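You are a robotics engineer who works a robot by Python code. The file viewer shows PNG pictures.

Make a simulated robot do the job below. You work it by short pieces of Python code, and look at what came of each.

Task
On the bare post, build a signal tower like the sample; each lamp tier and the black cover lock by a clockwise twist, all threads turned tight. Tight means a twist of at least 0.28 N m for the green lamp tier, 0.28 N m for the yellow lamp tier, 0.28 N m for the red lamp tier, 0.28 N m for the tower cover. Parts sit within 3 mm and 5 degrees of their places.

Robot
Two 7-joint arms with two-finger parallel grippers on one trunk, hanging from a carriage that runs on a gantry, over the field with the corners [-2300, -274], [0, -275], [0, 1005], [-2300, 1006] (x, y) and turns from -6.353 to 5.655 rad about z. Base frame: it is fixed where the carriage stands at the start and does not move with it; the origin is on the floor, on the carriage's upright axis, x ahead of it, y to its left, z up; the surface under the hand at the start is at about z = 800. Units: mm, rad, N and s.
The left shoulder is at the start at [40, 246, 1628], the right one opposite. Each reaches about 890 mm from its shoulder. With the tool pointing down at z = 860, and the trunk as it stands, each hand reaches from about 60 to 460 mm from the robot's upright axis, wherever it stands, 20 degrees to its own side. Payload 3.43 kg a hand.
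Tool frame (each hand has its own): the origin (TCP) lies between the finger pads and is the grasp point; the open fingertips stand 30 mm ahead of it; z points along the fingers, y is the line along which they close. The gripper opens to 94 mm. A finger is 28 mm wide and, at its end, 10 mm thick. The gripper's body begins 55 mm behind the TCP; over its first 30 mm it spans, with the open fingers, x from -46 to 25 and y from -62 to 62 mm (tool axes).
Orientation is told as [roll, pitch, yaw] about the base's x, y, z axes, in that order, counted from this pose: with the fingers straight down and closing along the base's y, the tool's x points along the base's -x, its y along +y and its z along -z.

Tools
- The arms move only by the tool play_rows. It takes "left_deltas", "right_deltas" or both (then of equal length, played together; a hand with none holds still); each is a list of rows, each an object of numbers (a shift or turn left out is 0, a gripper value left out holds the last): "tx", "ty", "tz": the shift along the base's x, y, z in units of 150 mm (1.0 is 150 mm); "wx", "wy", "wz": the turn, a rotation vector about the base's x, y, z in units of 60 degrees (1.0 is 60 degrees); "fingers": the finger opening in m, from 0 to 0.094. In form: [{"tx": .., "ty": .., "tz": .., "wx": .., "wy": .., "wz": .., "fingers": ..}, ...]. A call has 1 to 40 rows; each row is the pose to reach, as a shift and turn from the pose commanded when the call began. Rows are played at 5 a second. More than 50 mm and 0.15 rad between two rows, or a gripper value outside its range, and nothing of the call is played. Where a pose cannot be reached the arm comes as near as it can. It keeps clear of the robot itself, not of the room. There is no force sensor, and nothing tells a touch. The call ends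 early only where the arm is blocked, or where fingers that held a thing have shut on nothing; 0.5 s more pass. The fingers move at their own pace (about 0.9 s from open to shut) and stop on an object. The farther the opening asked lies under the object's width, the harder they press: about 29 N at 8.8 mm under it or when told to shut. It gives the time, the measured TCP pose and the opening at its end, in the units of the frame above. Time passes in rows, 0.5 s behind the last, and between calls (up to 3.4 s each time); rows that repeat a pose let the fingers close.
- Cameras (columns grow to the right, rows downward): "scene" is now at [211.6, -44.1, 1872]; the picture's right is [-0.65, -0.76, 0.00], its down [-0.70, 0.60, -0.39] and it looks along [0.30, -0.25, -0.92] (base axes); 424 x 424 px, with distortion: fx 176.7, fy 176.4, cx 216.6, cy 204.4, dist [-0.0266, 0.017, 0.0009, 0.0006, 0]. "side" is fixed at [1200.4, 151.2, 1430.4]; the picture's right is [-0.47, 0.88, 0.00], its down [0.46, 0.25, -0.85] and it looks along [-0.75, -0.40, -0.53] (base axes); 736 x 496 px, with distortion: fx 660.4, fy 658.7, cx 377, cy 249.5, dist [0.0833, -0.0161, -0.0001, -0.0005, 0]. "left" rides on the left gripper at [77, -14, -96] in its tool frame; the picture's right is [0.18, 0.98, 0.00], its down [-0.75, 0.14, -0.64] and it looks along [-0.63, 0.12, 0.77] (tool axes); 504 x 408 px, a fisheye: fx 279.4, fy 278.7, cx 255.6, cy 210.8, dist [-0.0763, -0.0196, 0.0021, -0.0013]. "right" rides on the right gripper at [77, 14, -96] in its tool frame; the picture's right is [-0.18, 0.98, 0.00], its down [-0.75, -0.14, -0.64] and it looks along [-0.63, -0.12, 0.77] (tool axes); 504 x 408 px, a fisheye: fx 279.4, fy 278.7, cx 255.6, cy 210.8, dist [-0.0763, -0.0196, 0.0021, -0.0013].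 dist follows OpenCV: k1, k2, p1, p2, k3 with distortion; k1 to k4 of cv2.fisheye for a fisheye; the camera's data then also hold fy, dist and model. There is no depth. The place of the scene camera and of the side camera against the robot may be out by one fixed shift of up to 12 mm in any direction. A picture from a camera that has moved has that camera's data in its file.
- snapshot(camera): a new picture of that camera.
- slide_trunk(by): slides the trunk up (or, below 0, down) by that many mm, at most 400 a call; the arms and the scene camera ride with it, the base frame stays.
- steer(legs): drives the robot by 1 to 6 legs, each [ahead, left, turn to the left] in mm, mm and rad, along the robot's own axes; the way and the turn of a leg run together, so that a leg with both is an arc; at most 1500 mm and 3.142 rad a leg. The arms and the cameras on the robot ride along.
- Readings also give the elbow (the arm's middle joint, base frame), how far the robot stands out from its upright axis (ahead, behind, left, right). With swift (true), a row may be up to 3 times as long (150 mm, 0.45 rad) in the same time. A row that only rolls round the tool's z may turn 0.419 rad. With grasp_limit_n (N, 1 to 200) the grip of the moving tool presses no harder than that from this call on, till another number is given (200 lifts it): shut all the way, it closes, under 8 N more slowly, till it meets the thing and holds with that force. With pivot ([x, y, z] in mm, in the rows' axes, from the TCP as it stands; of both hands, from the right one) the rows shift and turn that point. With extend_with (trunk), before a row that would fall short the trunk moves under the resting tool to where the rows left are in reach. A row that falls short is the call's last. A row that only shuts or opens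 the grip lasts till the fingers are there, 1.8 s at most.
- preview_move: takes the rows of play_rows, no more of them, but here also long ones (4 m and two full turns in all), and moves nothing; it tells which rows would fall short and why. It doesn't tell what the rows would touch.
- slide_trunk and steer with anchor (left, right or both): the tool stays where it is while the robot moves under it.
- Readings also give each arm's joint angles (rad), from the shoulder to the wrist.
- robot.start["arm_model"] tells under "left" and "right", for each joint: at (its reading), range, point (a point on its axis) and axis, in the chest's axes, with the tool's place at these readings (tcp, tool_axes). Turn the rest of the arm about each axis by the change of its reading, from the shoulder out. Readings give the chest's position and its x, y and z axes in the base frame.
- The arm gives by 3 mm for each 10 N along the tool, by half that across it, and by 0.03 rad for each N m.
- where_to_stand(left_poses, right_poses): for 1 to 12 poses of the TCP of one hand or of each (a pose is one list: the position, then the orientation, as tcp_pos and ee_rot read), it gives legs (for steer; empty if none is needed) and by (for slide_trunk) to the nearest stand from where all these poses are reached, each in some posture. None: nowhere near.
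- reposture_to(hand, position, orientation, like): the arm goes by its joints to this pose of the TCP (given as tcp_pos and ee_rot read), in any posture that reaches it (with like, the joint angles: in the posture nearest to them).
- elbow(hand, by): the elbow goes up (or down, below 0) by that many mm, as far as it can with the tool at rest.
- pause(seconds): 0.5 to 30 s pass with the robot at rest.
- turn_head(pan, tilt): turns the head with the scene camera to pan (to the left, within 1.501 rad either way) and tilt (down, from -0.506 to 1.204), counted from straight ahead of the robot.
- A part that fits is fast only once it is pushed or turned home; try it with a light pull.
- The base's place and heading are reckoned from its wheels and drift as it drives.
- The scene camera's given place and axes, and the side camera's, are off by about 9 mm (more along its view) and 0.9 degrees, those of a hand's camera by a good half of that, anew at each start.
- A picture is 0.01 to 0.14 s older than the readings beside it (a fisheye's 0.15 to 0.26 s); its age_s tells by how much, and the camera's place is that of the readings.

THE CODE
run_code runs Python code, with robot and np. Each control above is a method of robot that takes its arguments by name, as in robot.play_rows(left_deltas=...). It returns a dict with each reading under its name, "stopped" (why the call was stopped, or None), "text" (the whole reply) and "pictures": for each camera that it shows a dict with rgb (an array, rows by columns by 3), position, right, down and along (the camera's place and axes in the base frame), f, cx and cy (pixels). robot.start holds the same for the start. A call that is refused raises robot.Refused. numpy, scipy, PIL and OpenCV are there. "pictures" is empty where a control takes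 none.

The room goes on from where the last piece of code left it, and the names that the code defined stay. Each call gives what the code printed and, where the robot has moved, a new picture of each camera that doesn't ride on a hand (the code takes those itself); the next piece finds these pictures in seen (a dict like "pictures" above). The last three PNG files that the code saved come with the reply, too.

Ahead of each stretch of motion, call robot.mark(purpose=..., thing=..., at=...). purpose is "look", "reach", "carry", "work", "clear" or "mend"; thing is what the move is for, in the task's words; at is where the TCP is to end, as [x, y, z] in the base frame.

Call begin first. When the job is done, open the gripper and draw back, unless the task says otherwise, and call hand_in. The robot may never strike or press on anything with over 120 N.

Request:
begin()

```text
The code runs in /workdir/runs/start0.
time_s: 0.0
left_tcp_pos: [550.5, 16.4, 1193.6]
left_ee_rot: [0.0, 0.001, -0.002]
left_opening: 94.1
left_joint angles: [0.496, -0.206, -0.407, 1.211, 0.126, -1.745, 0.328]
left_elbow: [220.7, 165.0, 1351.7]
right_tcp_pos: [446.9, -440.3, 1146.5]
right_ee_rot: [-0.001, 0.001, 0.0]
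right_opening: 94.1
right_joint angles: [0.159, 0.072, 0.449, 1.587, -0.026, -1.759, -0.428]
right_elbow: [122.1, -285.5, 1300.0]
trunk travel left (down, up): [-781.0, 0.0]
robot x, y, heading: [-0.3, -1.4, 0.006]
stands out: [599.0, 94.0, 314.0, 502.0]
chest position: [0.1, -0.5, 1627.9]
chest axes: [[1.0, 0.0, 0.0], [0.0, 1.0, 0.0], [0.0, 0.0, 1.0]]
head pan, tilt: [-0.707, 1.169]
at 0 s; pictures: scene, side
```

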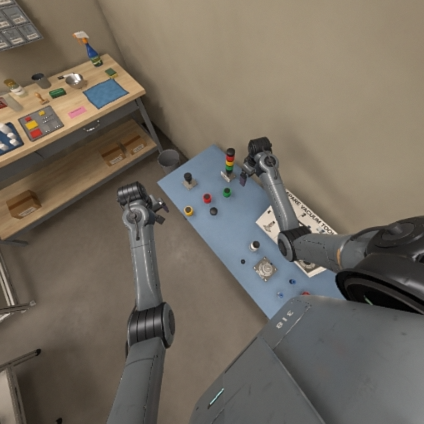

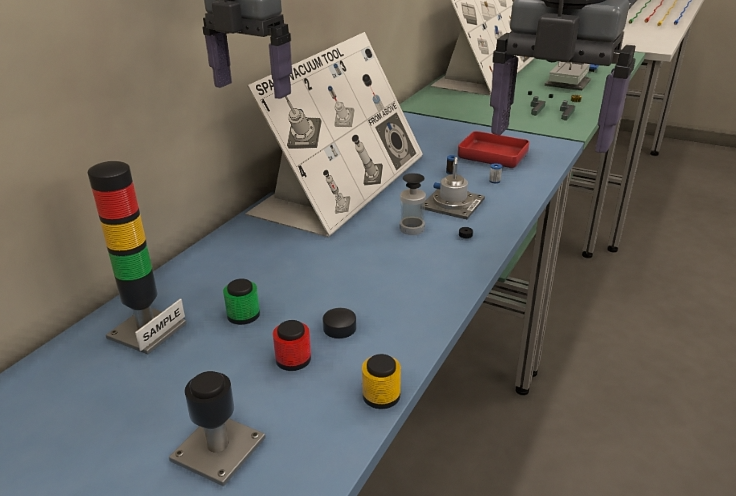

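```python
import numpy as np, cv2, json
from PIL import Image
print(robot.start.keys())
print(robot.start['text'])
print(json.dumps(robot.start['arm_model'],default=lambda o:o.tolist()))
P={}
for c in ['scene','side','left','right']:
    r=robot.snapshot(camera=c)
    P[c]=r['pictures'][c]
    print(c,{k:v for k,v in P[c].items() if k!='rgb'})
def save(rgb,name,s=1,box=None):
    im=Image.fromarray(np.asarray(rgb).astype(np.uint8))
    if box: im=im.crop(box)
    if s!=1: im=im.resize((int(im.width*s),int(im.height*s)),Image.LANCZOS)
    im.save(name)
save(P['side']['rgb'],'a.png',3,(60,140,440,496))
save(P['left']['rgb'],'b.png',2)
save(P['right']['rgb'],'c.png',2)
```

```text
dict_keys(['stopped', 'text', 'time_s', 'left_tcp_pos', 'left_ee_rot', 'left_opening', 'left_joint angles', 'left_elbow', 'right_tcp_pos', 'right_ee_rot', 'right_opening', 'right_joint angles', 'right_elbow', 'trunk travel left (down, up)', 'robot x, y, heading', 'stands out', 'chest position', 'chest axes', 'head pan, tilt', 'pictures', 'arm_model'])
time_s: 0.0
left_tcp_pos: [550.5, 16.4, 1193.6]
left_ee_rot: [0.0, 0.001, -0.002]
left_opening: 94.1
left_joint angles: [0.496, -0.206, -0.407, 1.211, 0.126, -1.745, 0.328]
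left_elbow: [220.7, 165.0, 1351.7]
right_tcp_pos: [446.9, -440.3, 1146.5]
right_ee_rot: [-0.001, 0.001, 0.0]
right_opening: 94.1
right_joint angles: [0.159, 0.072, 0.449, 1.587, -0.026, -1.759, -0.428]
right_elbow: [122.1, -285.5, 1300.0]
trunk travel left (down, up): [-781.0, 0.0]
robot x, y, heading: [-0.3, -1.4, 0.006]
stands out: [599.0, 94.0, 314.0, 502.0]
chest position: [0.1, -0.5, 1627.9]
chest axes: [[1.0, 0.0, 0.0], [0.0, 1.0, 0.0], [0.0, 0.0, 1.0]]
head pan, tilt: [-0.707, 1.169]
{"left": {"at": [0.4955, -0.20665, -0.40596, 1.21178, 0.12636, -1.7462, 0.32812], "range": [[-1.15192, 2.96706], [-0.40143, 2.56563], [-2.56563, 2.56563], [0.03491, 2.51327], [-1.46608, 1.46608], [-2.00713, 2.00713], [-3.00197, 3.00197]], "point": [[40.0, 173.2, 0.0], [40.0, 246.2, 0.0], [87.3, 225.3, -87.5], [221.7, 164.6, -275.8], [477.1, 40.0, -257.6], [550.0, 15.2, -243.9], [550.0, 15.2, -298.9]], "axis": [[0.0, -1.0, 0.0], [0.8797, 0.0, 0.4755], [-0.4654, 0.2052, 0.861], [-0.4371, -0.8991, -0.022], [-0.1652, 0.0563, 0.9846], [-0.3222, -0.9467, 0.0], [-0.0001, 0.0001, 1.0]], "slides": [false, false, false, false, false, false, false], "tcp": [550.0, 15.2, -433.9], "tool_axes": [[-1.0, 0.0, -0.0001], [0.0, 1.0, -0.0001], [0.0001, -0.0001, -1.0]]}, "right": {"at": [0.15848, 0.07156, 0.44785, 1.58581, -0.02548, -1.75929, -0.42813], "range": [[-1.15192, 2.96706], [-0.40143, 2.56563], [-2.56563, 2.56563], [0.03491, 2.51327], [-1.46608, 1.46608], [-2.00713, 2.00713], [-3.00197, 3.00197]], "point": [[40.0, -173.2, 0.0], [40.0, -246.2, 0.0], [56.0, -253.4, -100.1], [121.0, -283.9, -328.3], [376.2, -408.2, -305.9], [446.1, -440.1, -291.2], [446.1, -440.1, -346.2]], "axis": [[0.0, -1.0, 0.0], [-0.9875, 0.0, -0.1579], [0.1575, -0.0714, -0.9849], [-0.4377, -0.8991, -0.0048], [0.1707, -0.0779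, -0.9822], [-0.4151, -0.9098, 0.0], [0.0002, -0.0001, -1.0]], "slides": [false, false, false, false, false, false, false], "tcp": [446.1, -440.1, -481.2], "tool_axes": [[-1.0, 0.0, -0.0002], [0.0, 1.0, -0.0001], [0.0002, -0.0001, -1.0]]}}
scene {'position': array([ 211.6,  -44.1, 1872. ]), 'right': array([-0.6499, -0.76  ,  0.    ]), 'down': array([-0.6997,  0.5984, -0.3904]), 'along': array([ 0.2967, -0.2538, -0.9206]), 'f': 176.7, 'cx': 216.6, 'cy': 204.4, 'fy': 176.4, 'dist': array([-0.0266,  0.017 ,  0.0009,  0.0006,  0.    ]), 'model': 'radial', 'age_s': 0.085}
side {'position': array([1200.4,  151.2, 1430.4]), 'right': array([-0.4726,  0.8813,  0.    ]), 'down': array([ 0.4634,  0.2485, -0.8506]), 'along': array([-0.7496, -0.402 , -0.5258]), 'f': 660.4, 'cx': 377.0, 'cy': 249.5, 'fy': 658.7, 'dist': array([ 0.0833, -0.0161, -0.0001, -0.0005,  0.    ]), 'model': 'radial', 'age_s': 0.092}
left {'position': array([4.7160e+02, 9.0000e-01, 1.2913e+03]), 'right': array([-0.1845,  0.9828, -0.0015]), 'down': array([0.7536, 0.1425, 0.6417]), 'along': array([ 0.6308,  0.1172, -0.7671]), 'f': 279.4, 'cx': 255.6, 'cy': 210.8, 'fy': 278.7, 'dist': array([-0.0763, -0.0196,  0.0021, -0.0013]), 'model': 'fisheye', 'age_s': 0.19}
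right {'position': array([ 368.8, -425.1, 1242.5]), 'right': array([1.839e-01, 9.829e-01, 3.000e-04]), 'down': array([ 0.7539, -0.1412,  0.6416]), 'along': array([ 0.6308, -0.1178, -0.767 ]), 'f': 279.4, 'cx': 255.6, 'cy': 210.8, 'fy': 278.7, 'dist': array([-0.0763, -0.0196,  0.0021, -0.0013]), 'model': 'fisheye', 'age_s': 0.175}
at 0 s; pictures: a.png, b.png, c.png
```

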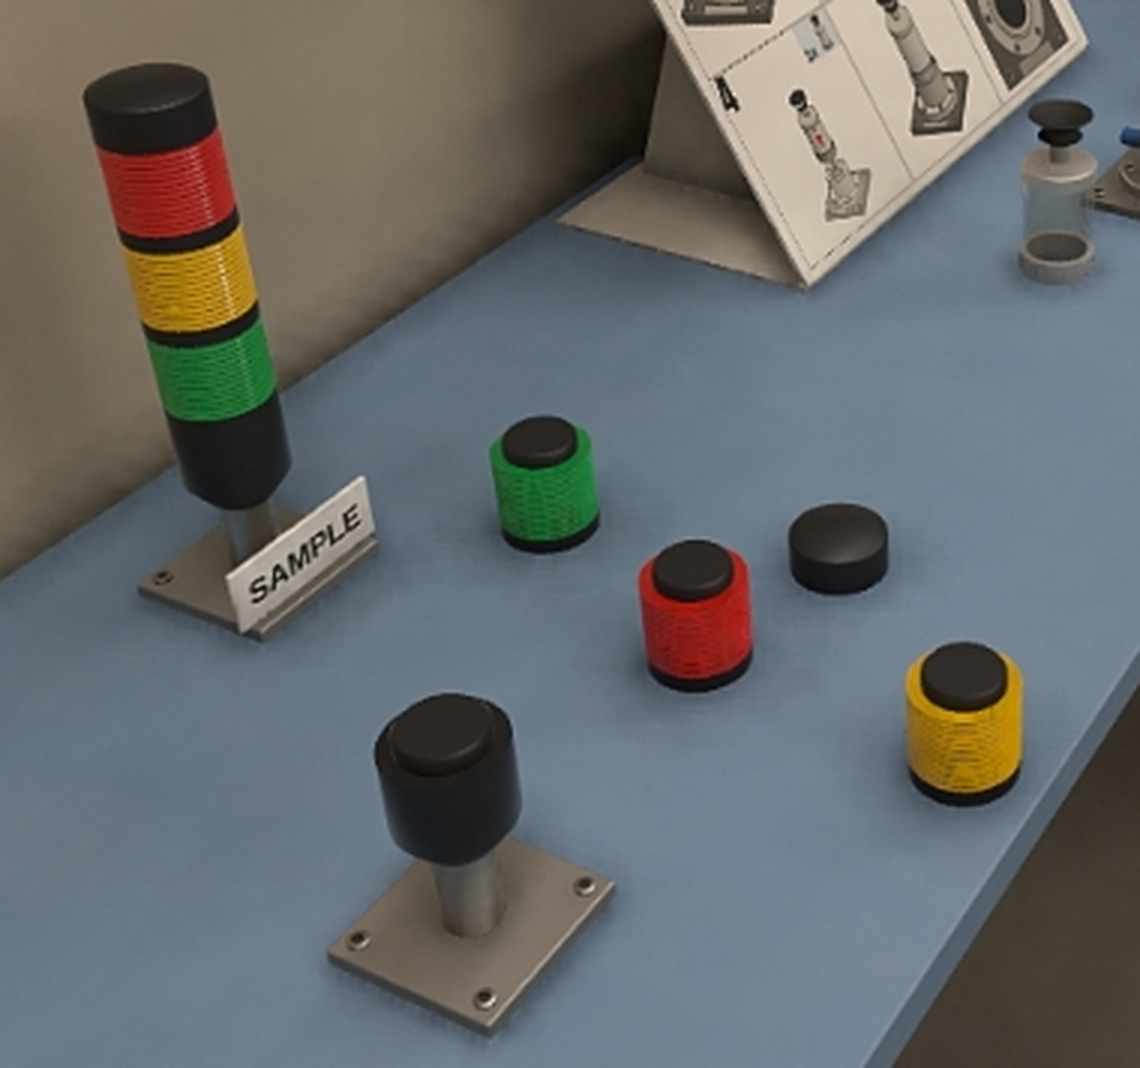

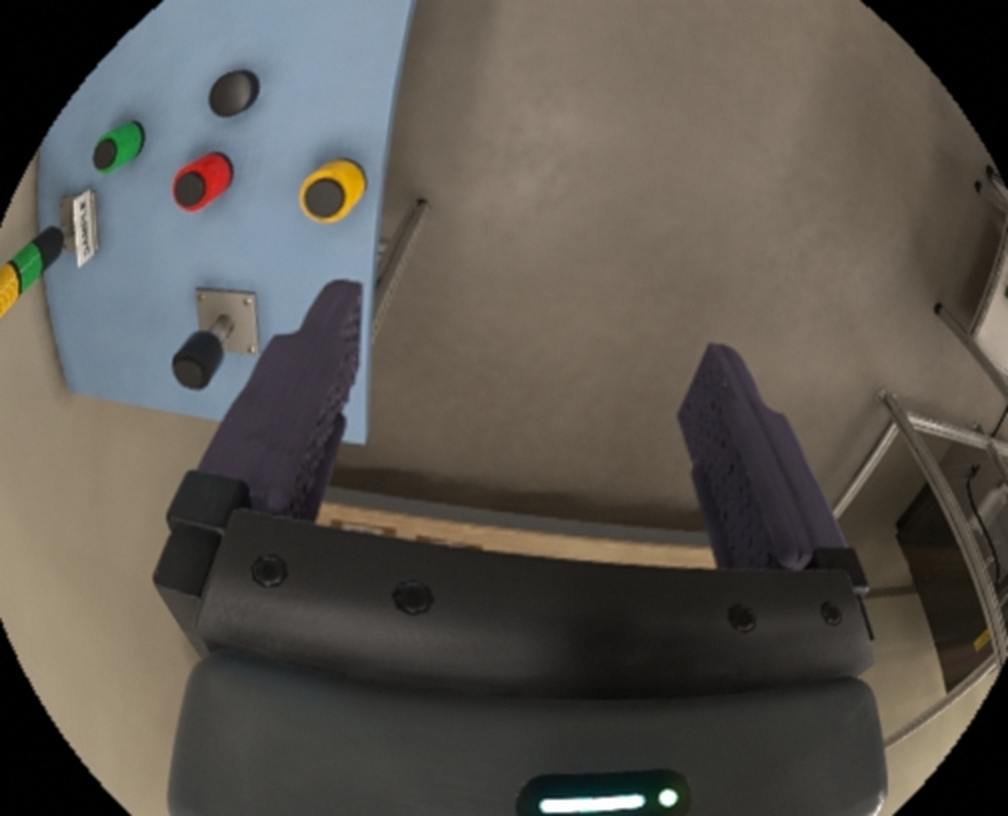

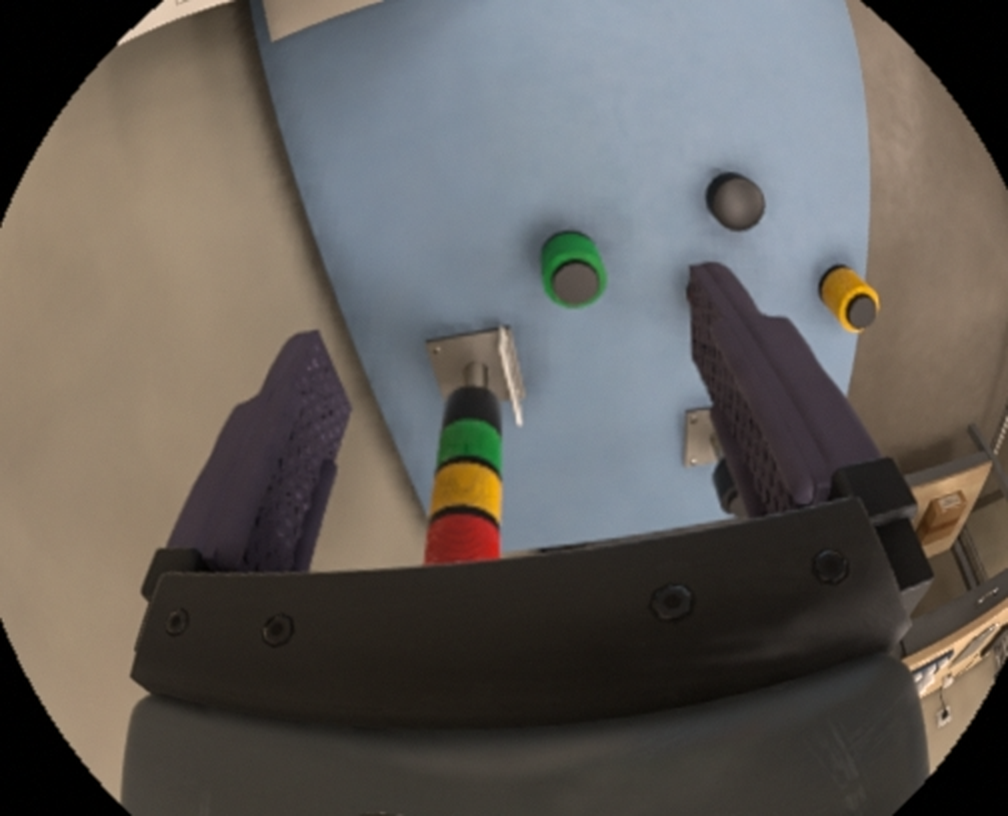

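```python
from scipy.spatial.transform import Rotation as Rot
from scipy.optimize import least_squares
def Kof(p): return np.array([[p['f'],0,p['cx']],[0,p['fy'],p['cy']],[0,0,1.]])
def Rof(p):
    R=np.array([p['right'],p['down'],p['along']],float)
    u,s,vt=np.linalg.svd(R); return u@vt
def proj(p,X):
    X=np.atleast_2d(np.array(X,float)); Xc=(X-p['position'])@Rof(p).T
    if p['model']=='fisheye':
        r=np.hypot(Xc[:,0],Xc[:,1]); th=np.arctan2(r,Xc[:,2]); k=p['dist']
        td=th*(1+k[0]*th**2+k[1]*th**4+k[2]*th**6+k[3]*th**8)
        s=td/np.maximum(r,1e-9)
        return np.c_[p['cx']+p['f']*Xc[:,0]*s,p['cy']+p['fy']*Xc[:,1]*s]
    return cv2.projectPoints(Xc.reshape(-1,1,3),np.zeros(3),np.zeros(3),Kof(p),np.array(p['dist'],float))[0].reshape(-1,2)
def ray(p,uv):
    uv=np.array(uv,float).reshape(-1,1,2)
    if p['model']=='fisheye': n=cv2.fisheye.undistortPoints(uv,Kof(p),np.array(p['dist'],float))
    else: n=cv2.undistortPoints(uv,Kof(p),np.array(p['dist'],float))
    n=n.reshape(-1,2); d=np.c_[n,np.ones(len(n))]@Rof(p)
    return d/np.linalg.norm(d,axis=1)[:,None]
def onz(p,uv,z):
    d=ray(p,uv); return p['position']+d*((z-p['position'][2])/d[:,2])[:,None]
def tri(obs):
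    A=np.zeros((3,3));b=np.zeros(3)
    for p,uv in obs:
        d=ray(p,uv)[0];M=np.eye(3)-np.outer(d,d);A+=M;b+=M@p['position']
    X=np.linalg.solve(A,b)
    return X,[np.round(proj(p,X)[0]-uv,1) for p,uv in obs]
from PIL import ImageDraw
def zoom(p,name,box,s,gamma=1.0,grid=10,curves=None):
    rgb=np.asarray(p['rgb']).astype(float); rgb=255*(rgb/255)**gamma
    im=Image.fromarray(rgb.astype(np.uint8)).crop(box); im=im.resize((int(im.width*s),int(im.height*s)),Image.BICUBIC)
    d=ImageDraw.Draw(im)
    if grid:
        for u in range((box[0]//grid+1)*grid,box[2],grid):
            x=(u-box[0]+.5)*s; d.line([x,0,x,6],fill=(255,255,0)); d.text((x-8,8),str(u),fill=(255,255,0))
        for v in range((box[1]//grid+1)*grid,box[3],grid):
            y=(v-box[1]+.5)*s; d.line([0,y,6,y],fill=(255,255,0)); d.text((8,y-5),str(v),fill=(255,255,0))
    if curves:
        for c in curves:
            for u,v in c:
                x=(u-box[0]+.5)*s;y=(v-box[1]+.5)*s; d.ellipse([x-1,y-1,x+1,y+1],fill=(255,0,255))
    if name: im.save(name)
    return im
S=lambda x,y:np.array([60+(x+.5)/3-.5,140+(y+.5)/3-.5])
H=lambda x,y:np.array([(x+.5)/2-.5,(y+.5)/2-.5])
print('green top',tri([(P['side'],S(540,437)),(P['left'],H(104,154)),(P['right'],H(576,284))]))
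print('yellow top',tri([(P['side'],S(965,671)),(P['left'],H(324,199)),(P['right'],H(862,312))]))
print('red top',tri([(P['side'],S(693,565)),(P['left'],H(190,190))]))
print('cover top',tri([(P['side'],S(839,530)),(P['left'],H(230,94)),(P['right'],H(740,204))]))
print('post top',tri([(P['side'],S(441,729)),(P['left'],H(191,372))]))
print('plate screws',tri([(P['side'],S(585,885)),(P['left'],H(248,300))]),tri([(P['side'],S(485,998)),(P['left'],H(252,347))]),tri([(P['side'],S(358,939)),(P['right'],H(693,460))]))
print('sample screw',tri([(P['side'],S(163,577))]*1+[(P['right'],H(445,396))]))
zoom(P['scene'],'a.png',(150,130,270,250),8)
zoom(P['side'],'b.png',(160,350,290,490),7,gamma=0.6)
zoom(P['side'],'c.png',(210,265,420,420),5,gamma=0.7)
```

```text
green top (array([ 565.90599346, -414.31655455,  848.01281166]), [array([6.9, 4. ]), array([-3. ,  1.7]), array([-2.4,  1.6])])
yellow top (array([ 620.95695302, -140.65125139,  852.62931424]), [array([8.5, 2.3]), array([-4.3, -0. ]), array([-1.5,  1.8])])
red top (array([ 617.69111806, -288.20458405,  848.53568307]), [array([5.8, 4.6]), array([-4.8,  1.5])])
cover top (array([ 523.51599847, -262.72336497,  816.76127941]), [array([7.9, 2.9]), array([-4.2,  0.5]), array([-2. ,  2.2])])
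post top (array([ 795.52709038, -275.57625077,  899.07235755]), [array([7.2, 6.2]), array([-4.5,  1.7])])
plate screws (array([ 762.56747102, -244.72608576,  801.6137565 ]), [array([6.6, 4.6]), array([-4.1,  1.2])]) (array([ 825.0556491 , -244.4211412 ,  800.76168112]), [array([7., 5.]), array([-3.9,  1.2])]) (array([ 825.4511044 , -306.37141404,  807.88285771]), [array([6.8, 0.9]), array([-2.5,  2.4])])
sample screw (array([ 692.90519729, -558.49049339,  798.67738854]), [array([4.3, 1.7]), array([-2.1,  2.4])])
at 0 s; pictures: a.png, b.png, c.png
```

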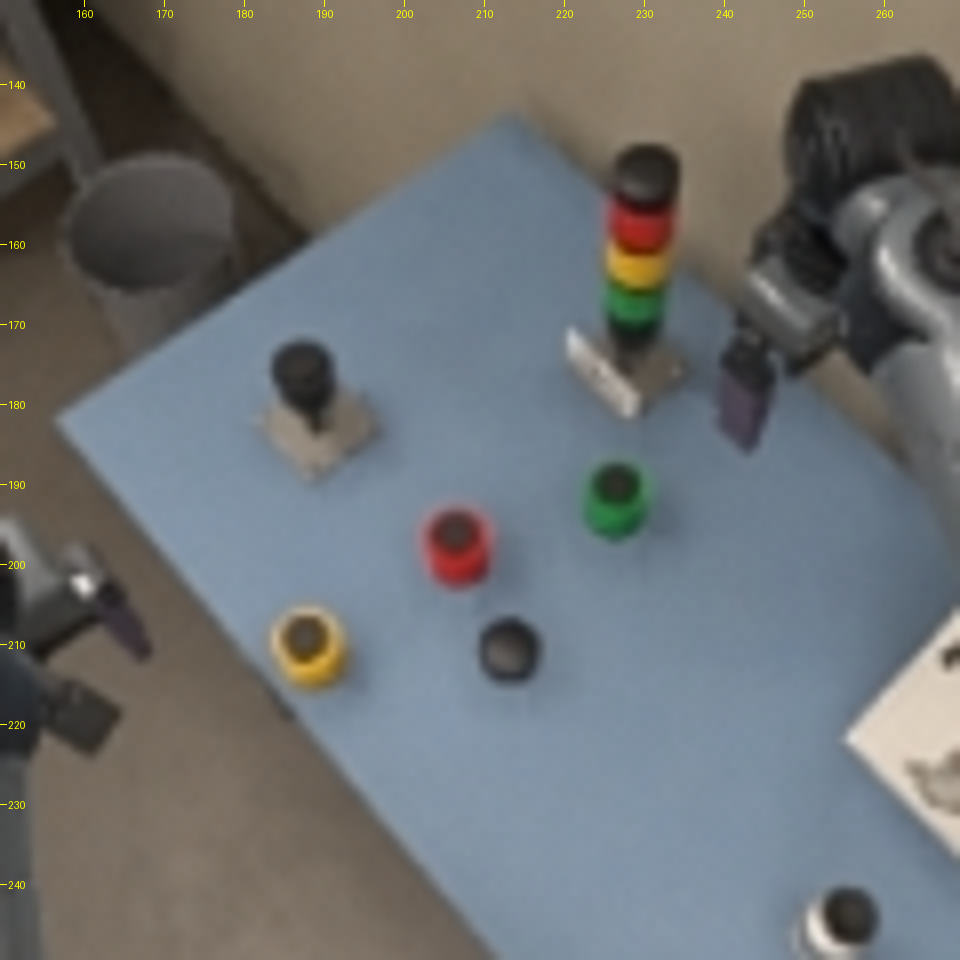

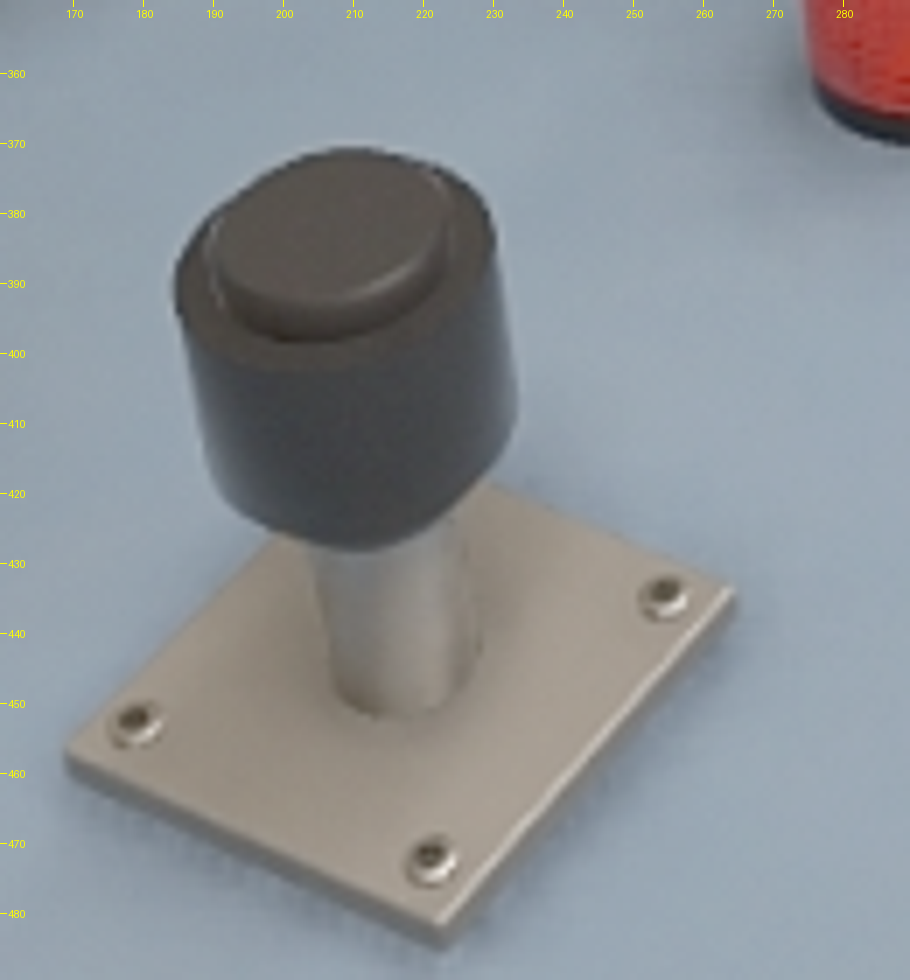

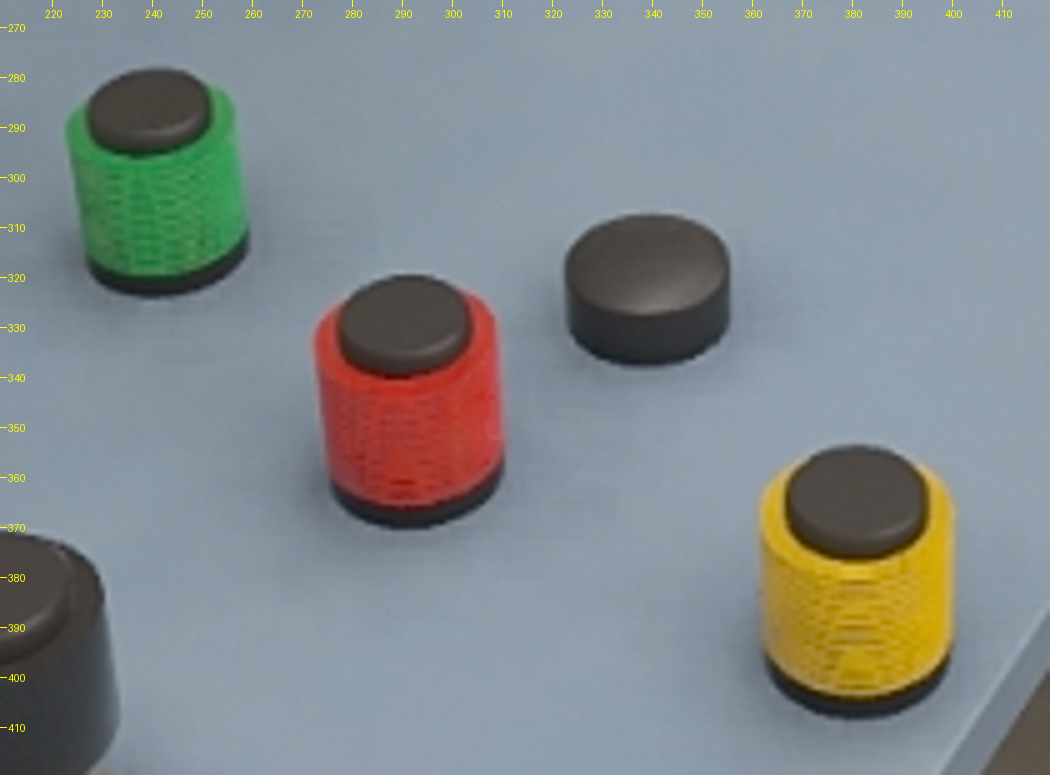

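```python
C=lambda x,y:np.array([150+(x+.5)/8-.5,130+(y+.5)/8-.5])
obs={'green':{'side':S(540,437),'left':H(104,154),'right':H(576,284),'scene':C(618,482)},
'yellow':{'side':S(965,671),'left':H(324,199),'right':H(862,312),'scene':C(306,636)},
'red':{'side':S(693,565),'left':H(190,190),'scene':C(456,530)},
'cover':{'side':S(839,530),'left':H(230,94),'right':H(740,204),'scene':C(510,648)},
'post':{'side':S(441,727),'left':H(191,372),'scene':C(302,368)},
's1':{'side':S(585,885),'left':H(248,300)},'s2':{'side':S(485,998),'left':H(252,347)},'s3':{'side':S(358,939),'right':H(693,460)},'s4':{'left':H(203,296),'right':H(693,416)}}
names=list(obs); cams=['side','left','right','scene']
def adj(p,d):
    q=dict(p); R=Rof(p)@Rot.from_rotvec(d[3:6]).as_matrix().T
    q['position']=p['position']+d[:3]; q['right'],q['down'],q['along']=R; return q
X0=np.array([tri([(P[c],uv) for c,uv in obs[n].items()])[0] for n in names])
def res(v):
    D=v[:24].reshape(4,6);X=v[24:].reshape(-1,3);r=[]
    for i,c in enumerate(cams):
        q=adj(P[c],D[i]); s=1 if c in('side','scene') else .45
        r+=list(D[i,:3]/(7*s))+list(D[i,3:]/(0.011*s))
        for j,n in enumerate(names):
            if c in obs[n]: r+=list((proj(q,X[j])[0]-obs[n][c])/0.5)
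    r+=[(X[0,2]-X[1,2])/.3,(X[0,2]-X[2,2])/.3]+[(X[5,2]-X[k,2])/.3 for k in(6,7,8)]+list((X[5:9,:2].mean(0)-X[4,:2])/.3)
    return np.array(r)
o=least_squares(res,np.r_[np.zeros(24),X0.ravel()],x_scale='jac')
np.set_printoptions(precision=3,suppress=True,linewidth=160)
print(o.cost);print(o.x[:24].reshape(4,6));
for n,x in zip(names,o.x[24:].reshape(-1,3)):print(n,x)
Q0={c:adj(P[c],o.x[6*i:6*i+6]) for i,c in enumerate(cams)}
print('sample top',tri([(Q0['side'],S(146,90)),(Q0['scene'],C(647,172))]))
poses=[[566,-414,838,0,0,1.0],[621,-141,838,0,0,2.3],[618,-288,838,0,0,2.3],[523,-263,833,0,0,2.3],[795,-276,935,0,0,2.4],[795,-276,935,0,0,-2.0],[795,-276,1110,0,0,2.4],[795,-276,1090,0,0,-2.0],[620,-270,1110,0,0,2.4]]
print(robot.where_to_stand(right_poses=poses))
AM=robot.start['arm_model']['right']
def fk(q):
    R=np.eye(3);t=np.zeros(3);pts=[]
    for i in range(7):
        p=np.array(AM['point'][i]);a=np.array(AM['axis'][i]);a=a/np.linalg.norm(a)
        pts.append(R@p+t)
        Ri=Rot.from_rotvec(a*(q[i]-AM['at'][i])).as_matrix()
        t=t+R@(p-Ri@p);R=R@Ri
    return R@np.array(AM['tcp'])+t,R@np.array(AM['tool_axes']).T,pts
R0=np.diag([-1.,1,-1])
def Rtool(rpy): return Rot.from_euler('xyz',rpy).as_matrix()@R0
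rng=np.array(AM['range'])
def ik(pose,stand):
    bx,by,th,cz=stand;Rb=Rot.from_euler('z',th).as_matrix()
    p=Rb.T@(np.array(pose[:3])-[bx,by,cz]);Rt=Rb.T@Rtool(pose[3:])
    def f(q):
        t,R,_=fk(q);return np.r_[t-p,300*Rot.from_matrix(R@Rt.T).as_rotvec(),0.5*q[4]]
    q0=np.array(AM['at']);q0[6]=np.clip(-pose[5],-2.9,2.9)
    o=least_squares(f,q0,bounds=(rng[:,0],rng[:,1]));return o.x,np.linalg.norm(o.fun[:6])
for st in [(0,-150,0.9,1450),(0,-200,1.1,1450),(0,-150,0.75,1420)]:
    print(st)
    for p in poses: print(p,*ik(p,st))
```

```text
12.635853574354257
[[-1.957  8.469 -7.97  -0.001  0.004 -0.005]
 [-1.747 -2.727  3.711 -0.006 -0.002 -0.001]
 [ 2.834 -0.484 -2.168 -0.001 -0.    -0.003]
 [-3.411  7.385  0.35   0.019  0.005  0.003]]
green [ 563.839 -411.536  851.083]
yellow [ 621.125 -139.558  851.129]
red [ 614.85  -283.909  851.088]
cover [ 522.606 -261.388  817.174]
post [ 791.207 -272.2    901.639]
s1 [ 759.776 -241.22   803.635]
s2 [ 822.314 -240.691  803.588]
s3 [ 823.053 -302.907  803.739]
s4 [ 759.432 -303.814  803.578]
sample top (array([ 662.819, -514.774, 1059.008]), [array([0.1, 0.1]), array([ 0., -0.])])
{'stopped': None, 'text': 'legs: [[0.0, 0.0, 1.047]]\nby: -400.0', 'legs': [[0.0, 0.0, 1.047]], 'by': -400.0, 'pictures': {}}
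(0, -150, 0.9, 1450)
[566, -414, 838, 0, 0, 1.0] [-0.007 -0.023  1.288  1.451  0.    -1.427 -1.388] 3.0219948882752767e-13
[621, -141, 838, 0, 0, 2.3] [ 0.103  0.068  0.583  1.284  0.    -1.407 -1.987] 1.4448064637869668e-13
[618, -288, 838, 0, 0, 2.3] [ 0.03   0.041  0.94   1.37   0.    -1.42  -2.341] 1.4089111396306421e-12
[523, -263, 833, 0, 0, 2.3] [-0.148 -0.173  0.859  1.634 -0.    -1.407 -2.272] 4.834718618567368e-13
[795, -276, 935, 0, 0, 2.4] [ 0.41   0.471  0.808  0.859  0.    -1.474 -2.408] 2.3597204514371196e-13
[795, -276, 935, 0, 0, -2.0] [ 0.41   0.471  0.808  0.86   0.    -1.474  1.992] 4.792767099467642e-13
[795, -276, 1110, 0, 0, 2.4] [ 0.436  0.495  0.796  1.294  0.    -1.941 -2.408] 6.896570896789032e-13
[795, -276, 1090, 0, 0, -2.0] [ 0.422  0.483  0.802  1.264  0.    -1.895  1.992] 6.855925698686155e-12
[620, -270, 1110, 0, 0, 2.4] [ 0.057  0.071  0.894  2.016 -0.    -2.007 -2.396] 39.91293058243983
(0, -200, 1.1, 1450)
[566, -414, 838, 0, 0, 1.0] [-0.006 -0.083  1.497  1.513  0.    -1.429 -1.398] 2.8294286580622707e-13
[621, -141, 838, 0, 0, 2.3] [ 0.05   0.047  0.76   1.349  0.    -1.417 -1.962] 5.415417179111796e-13
[618, -288, 838, 0, 0, 2.3] [-0.005 -0.009  1.131  1.437  0.    -1.426 -2.332] 1.5756711102200513e-13
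[523, -263, 833, 0, 0, 2.3] [-0.143 -0.245  1.037  1.681 -0.    -1.398 -2.254] 3.9663255684177955e-12
[795, -276, 935, 0, 0, 2.4] [ 0.26   0.467  1.038  0.994  0.    -1.523 -2.4  ] 3.8721909689401735e-13
[795, -276, 935, 0, 0, -2.0] [ 0.259  0.467  1.038  0.994  0.    -1.523  2.   ] 4.685448425861096e-13
[795, -276, 1110, 0, 0, 2.4] [ 0.293  0.516  1.022  1.393  0.    -1.979 -2.4  ] 3.4642158005638136e-12
[795, -276, 1090, 0, 0, -2.0] [ 0.282  0.5    1.028  1.365  0.    -1.933  2.   ] 1.507682779557577e-11
[620, -270, 1110, 0, 0, 2.4] [ 0.012  0.023  1.084  2.085 -0.    -2.007 -2.384] 41.88470286620498
(0, -150, 0.75, 1420)
[566, -414, 838, 0, 0, 1.0] [-0.007 -0.012  1.043  1.525  0.    -1.511 -1.293] 3.896571448190527e-13
[621, -141, 838, 0, 0, 2.3] [ 0.184  0.074  0.379  1.276  0.    -1.474 -1.935] 3.3422210112599947e-13
[618, -288, 838, 0, 0, 2.3] [ 0.072  0.062  0.712  1.402  0.    -1.497 -2.265] 2.4707894713583053e-13
[523, -263, 833, 0, 0, 2.3] [-0.145 -0.105  0.621  1.675  0.    -1.496 -2.178] 2.1152696543071451e-13
[795, -276, 935, 0, 0, 2.4] [ 0.562  0.426  0.581  0.818  0.    -1.508 -2.355] 3.84229355676445e-13
[795, -276, 935, 0, 0, -2.0] [ 0.562  0.426  0.581  0.818 -0.    -1.508  2.045] 3.0531822387184926e-12
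[795, -276, 1110, 0, 0, 2.4] [ 0.611  0.454  0.56   1.216 -0.    -1.96  -2.355] 3.5028023025315687e-13
[795, -276, 1090, 0, 0, -2.0] [ 0.593  0.444  0.567  1.191 -0.    -1.916  2.045] 6.251324035424715e-13
[620, -270, 1110, 0, 0, 2.4] [ 0.132  0.105  0.666  1.978 -0.    -2.007 -2.322] 56.31612253246644
at 0 s; pictures: scene, side
```

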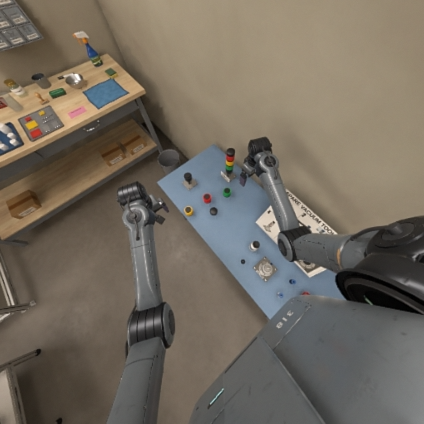

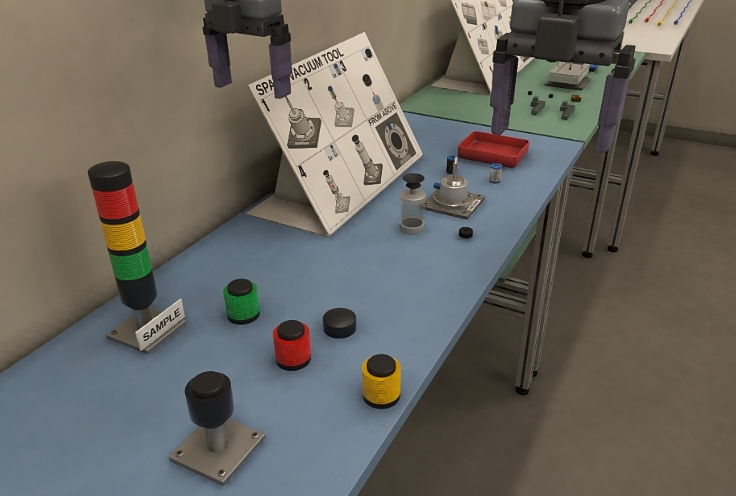

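```python
LOG=[]
def shot(tag,cams=('right','side')):
    e={'tag':tag}
    for c in cams:
        r=robot.snapshot(camera=c); e[c]=r['pictures'][c]
    e['r']={k:v for k,v in r.items() if k!='pictures'}
    e['last']={k:v for k,v in last.items() if k!='pictures'}
    LOG.append(e); return e
robot.mark(purpose='reach',thing='green lamp tier',at=[564,-412,838])
last=robot.steer(legs=[[-71,-138,0.9]]); print(last['text'])
e=shot('steered'); print(e['r'])
save(e['right']['rgb'],'a.png',2)
```

```text
time_s: 4.8
left_tcp_pos: [515.3, 108.2, 1193.6]
left_ee_rot: [0.0, 0.0, 0.241]
left_opening: 94.1
left_joint angles: [0.496, -0.206, -0.407, 1.211, 0.126, -1.745, 0.328]
left_elbow: [162.8, 177.1, 1352.0]
right_tcp_pos: [524.8, -359.1, 1147.4]
right_ee_rot: [-0.002, -0.001, 0.243]
right_opening: 94.1
right_joint angles: [0.159, 0.072, 0.449, 1.587, -0.026, -1.759, -0.428]
right_elbow: [170.9, -288.1, 1299.6]
trunk travel left (down, up): [-781.0, 0.0]
robot x, y, heading: [-11.6, -39.5, 0.244]
stands out: [599.0, 94.0, 314.0, 502.0]
chest position: [-13.5, -38.7, 1628.5]
chest axes: [[0.9707, 0.2404, 0.0], [-0.2404, 0.9707, 0.0], [0.0, 0.0, 1.0]]
head pan, tilt: [-0.707, 1.169]
stopped in leg 1: the robot was blocked (the scanner: something stands in the base's way); the commanded pose is now the measured one
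{'stopped': None, 'text': 'taken', 'taken': ''}
at 5 s; pictures: scene, side, a.png
```

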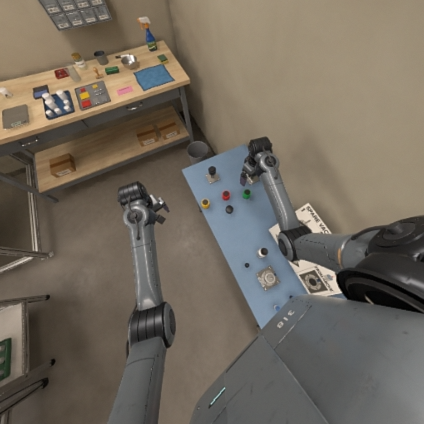

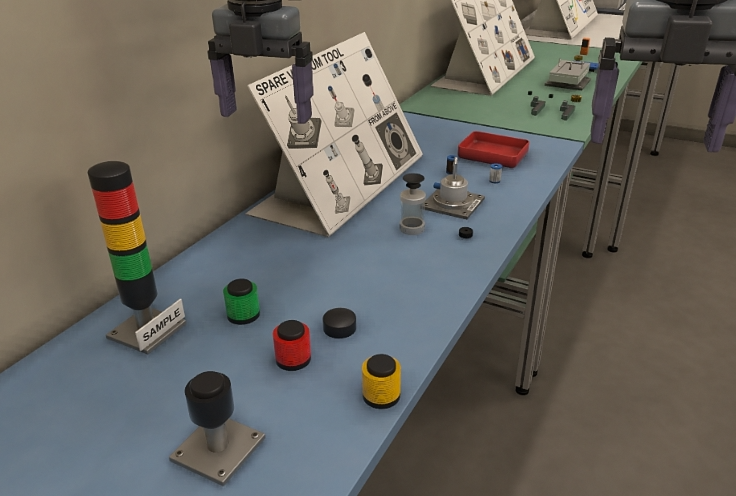

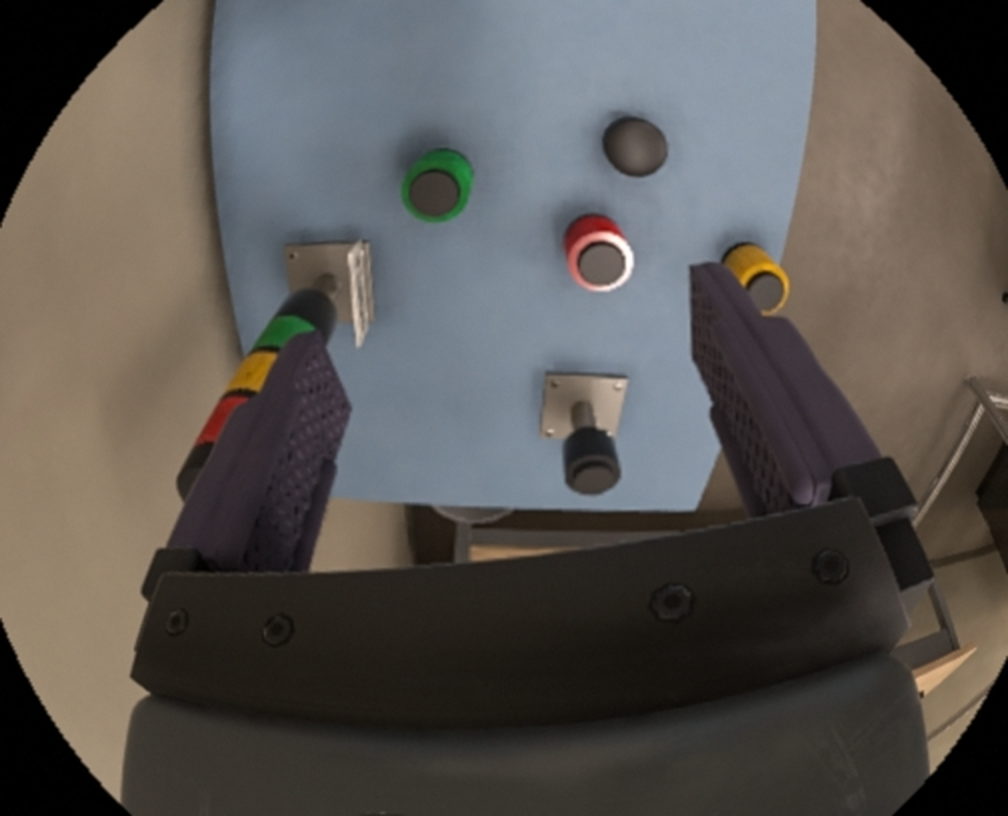

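```python
poses=[[564,-412,836,0,0,1.0],[621,-140,836,0,0,2.3],[615,-284,836,0,0,2.3],[523,-261,833,0,0,2.3],[791,-272,928,0,0,2.4],[791,-272,928,0,0,-2.0],[791,-272,1095,0,0,2.4],[791,-272,1070,0,0,-2.0],[700,-270,1095,0,0,2.4]]
print(robot.where_to_stand(right_poses=poses))
for st in [(-13,-39,0.9,1420),(-13,-39,1.05,1430),(-13,-39,1.05,1400)]:
    print(st)
    for p in poses: print(p,*ik(p,st))
```

```text
{'stopped': None, 'text': 'legs: [[22.0, 30.5, 0.0], [0.0, 0.0, 0.524]]\nby: -400.0', 'legs': [[22.0, 30.5, 0.0], [0.0, 0.0, 0.524]], 'by': -400.0, 'pictures': {}}
(-13, -39, 0.9, 1420)
[564, -412, 836, 0, 0, 1.0] [ 0.009  0.15   1.51   1.331  0.    -1.48  -1.61 ] 2.040225546181962e-13
[621, -140, 836, 0, 0, 2.3] [ 0.054  0.062  0.849  1.411  0.    -1.494 -2.25 ] 2.549063490131618e-13
[615, -284, 836, 0, 0, 2.3] [ 0.044  0.11   1.19   1.369  0.    -1.487 -2.592] 3.673744393972109e-13
[523, -261, 833, 0, 0, 2.3] [-0.059 -0.152  1.201  1.661  0.    -1.497 -2.605] 4.303861632069807e-12
[791, -272, 928, 0, 0, 2.4] [ 0.364  0.597  0.974  0.803  0.    -1.491 -2.588] 3.6770649878114205e-13
[791, -272, 928, 0, 0, -2.0] [ 0.364  0.597  0.974  0.803  0.    -1.491  1.812] 3.4506686648215644e-13
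[791, -272, 1095, 0, 0, 2.4] [ 0.389  0.627  0.96   1.208  0.    -1.931 -2.588] 3.3074936959641886e-11
[791, -272, 1070, 0, 0, -2.0] [ 0.375  0.609  0.969  1.173  0.    -1.875  1.812] 3.258869818100242e-12
[700, -270, 1095, 0, 0, 2.4] [ 0.204  0.393  1.077  1.621 -0.    -2.007 -2.617] 24.076110830395642
(-13, -39, 1.05, 1430)
[564, -412, 836, 0, 0, 1.0] [-0.032  0.18   1.746  1.262  0.    -1.445 -1.693] 4.3632874325887015e-13
[621, -140, 836, 0, 0, 2.3] [ 0.018  0.034  1.083  1.433  0.    -1.472 -2.333] 6.885270049205831e-12
[615, -284, 836, 0, 0, 2.3] [ 0.016  0.112  1.428  1.348  0.    -1.46  -2.679] 2.714398747783196e-13
[523, -261, 833, 0, 0, 2.3] [-0.017 -0.165  1.466  1.635  0.    -1.469 -2.717] 3.5048298085732987e-13
[791, -272, 928, 0, 0, 2.4] [ 0.204  0.629  1.233  0.826 -0.    -1.483 -2.649] 1.520369706673616e-12
[791, -272, 928, 0, 0, -2.0] [ 0.204  0.629  1.233  0.826 -0.    -1.483  1.751] 2.6578075193998197e-13
[791, -272, 1095, 0, 0, 2.4] [ 0.217  0.658  1.225  1.239  0.    -1.927 -2.649] 4.739447457230362e-13
[791, -272, 1070, 0, 0, -2.0] [ 0.208  0.639  1.23   1.202  0.    -1.87   1.751] 2.804605067562117e-12
[700, -270, 1095, 0, 0, 2.4] [ 0.1    0.401  1.32   1.64  -0.    -2.007 -2.69 ] 20.126407428196845
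(-13, -39, 1.05, 1400)
[564, -412, 836, 0, 0, 1.0] [-0.029  0.163  1.745  1.367 -0.    -1.533 -1.693] 2.4708276671611724e-13
[621, -140, 836, 0, 0, 2.3] [ 0.012  0.023  1.083  1.531  0.    -1.557 -2.333] 5.302163377873199e-13
[615, -284, 836, 0, 0, 2.3] [ 0.014  0.097  1.428  1.449  0.    -1.547 -2.679] 4.2350423557734795e-13
[523, -261, 833, 0, 0, 2.3] [-0.019 -0.178  1.466  1.731  0.    -1.552 -2.717] 3.3973693546222367e-13
[791, -272, 928, 0, 0, 2.4] [ 0.197  0.613  1.237  0.938 -0.    -1.577 -2.649] 4.3215723964228613e-13
[791, -272, 928, 0, 0, -2.0] [ 0.197  0.613  1.237  0.938  0.    -1.577  1.751] 3.9926853952794686e-13
[791, -272, 1095, 0, 0, 2.4] [ 0.23   0.687  1.217  1.275  0.    -1.993 -2.649] 3.2969170917414885e-13
[791, -272, 1070, 0, 0, -2.0] [ 0.219  0.663  1.224  1.246  0.    -1.939  1.751] 2.8649552896232977e-13
[700, -270, 1095, 0, 0, 2.4] [ 0.104  0.418  1.318  1.667 -0.    -2.007 -2.69 ] 39.26483576194905
at 5 s; pictures: scene, side
```

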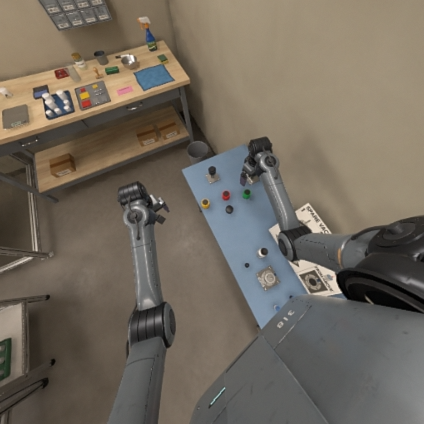

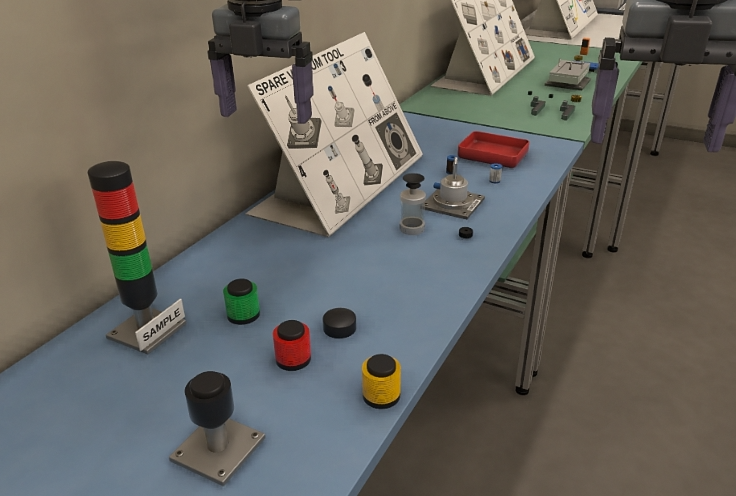

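```python
robot.mark(purpose='reach',thing='green lamp tier',at=[564,-412,838])
last=robot.steer(legs=[[24,20,0.72]],anchor='right'); print(last['text'])
e=shot('turned')
save(e['right']['rgb'],'a.png',2)
if not last['stopped']:
    last=robot.slide_trunk(by=-210); print(last['text'])
    e=shot('lowered')
    save(e['right']['rgb'],'b.png',2)
```

```text
time_s: 11.2
left_tcp_pos: [295.7, 449.6, 1194.1]
left_ee_rot: [-0.001, 0.001, 0.96]
left_opening: 94.1
left_joint angles: [0.496, -0.206, -0.407, 1.211, 0.126, -1.745, 0.328]
left_elbow: [-13.0, 266.3, 1349.0]
right_tcp_pos: [523.5, -360.8, 1146.4]
right_ee_rot: [0.002, -0.002, 0.239]
right_opening: 94.1
right_joint angles: [-0.005, -0.002, 1.62, 1.789, 0.044, -1.789, -0.942]
right_elbow: [243.8, -139.2, 1291.3]
trunk travel left (down, up): [-781.0, 0.0]
robot x, y, heading: [-6.5, -11.1, 0.964]
stands out: [599.0, 94.0, 314.0, 692.0]
chest position: [-5.8, -10.4, 1628.4]
chest axes: [[0.5727, 0.8198, -0.0001], [-0.8198, 0.5727, -0.0001], [0.0, 0.0001, 1.0]]
head pan, tilt: [-0.707, 1.169]
time_s: 14.4
left_tcp_pos: [295.9, 449.4, 986.9]
left_ee_rot: [-0.001, 0.001, 0.96]
left_opening: 94.1
left_joint angles: [0.494, -0.208, -0.394, 1.215, 0.082, -1.747, 0.361]
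left_elbow: [-11.7, 266.0, 1141.8]
right_tcp_pos: [525.6, -360.5, 937.3]
right_ee_rot: [0.002, -0.002, 0.239]
right_opening: 94.1
right_joint angles: [-0.007, 0.0, 1.62, 1.789, 0.045, -1.791, -0.942]
right_elbow: [243.8, -139.2, 1078.3]
trunk travel left (down, up): [-571.0, 210.0]
robot x, y, heading: [-6.5, -11.1, 0.964]
stands out: [600.0, 94.0, 314.0, 692.0]
chest position: [-6.7, -10.2, 1417.5]
chest axes: [[0.5727, 0.8198, 0.0], [-0.8198, 0.5727, 0.0], [0.0, 0.0, 1.0]]
head pan, tilt: [-0.707, 1.169]
at 14 s; pictures: scene, side, a.png, b.png
```

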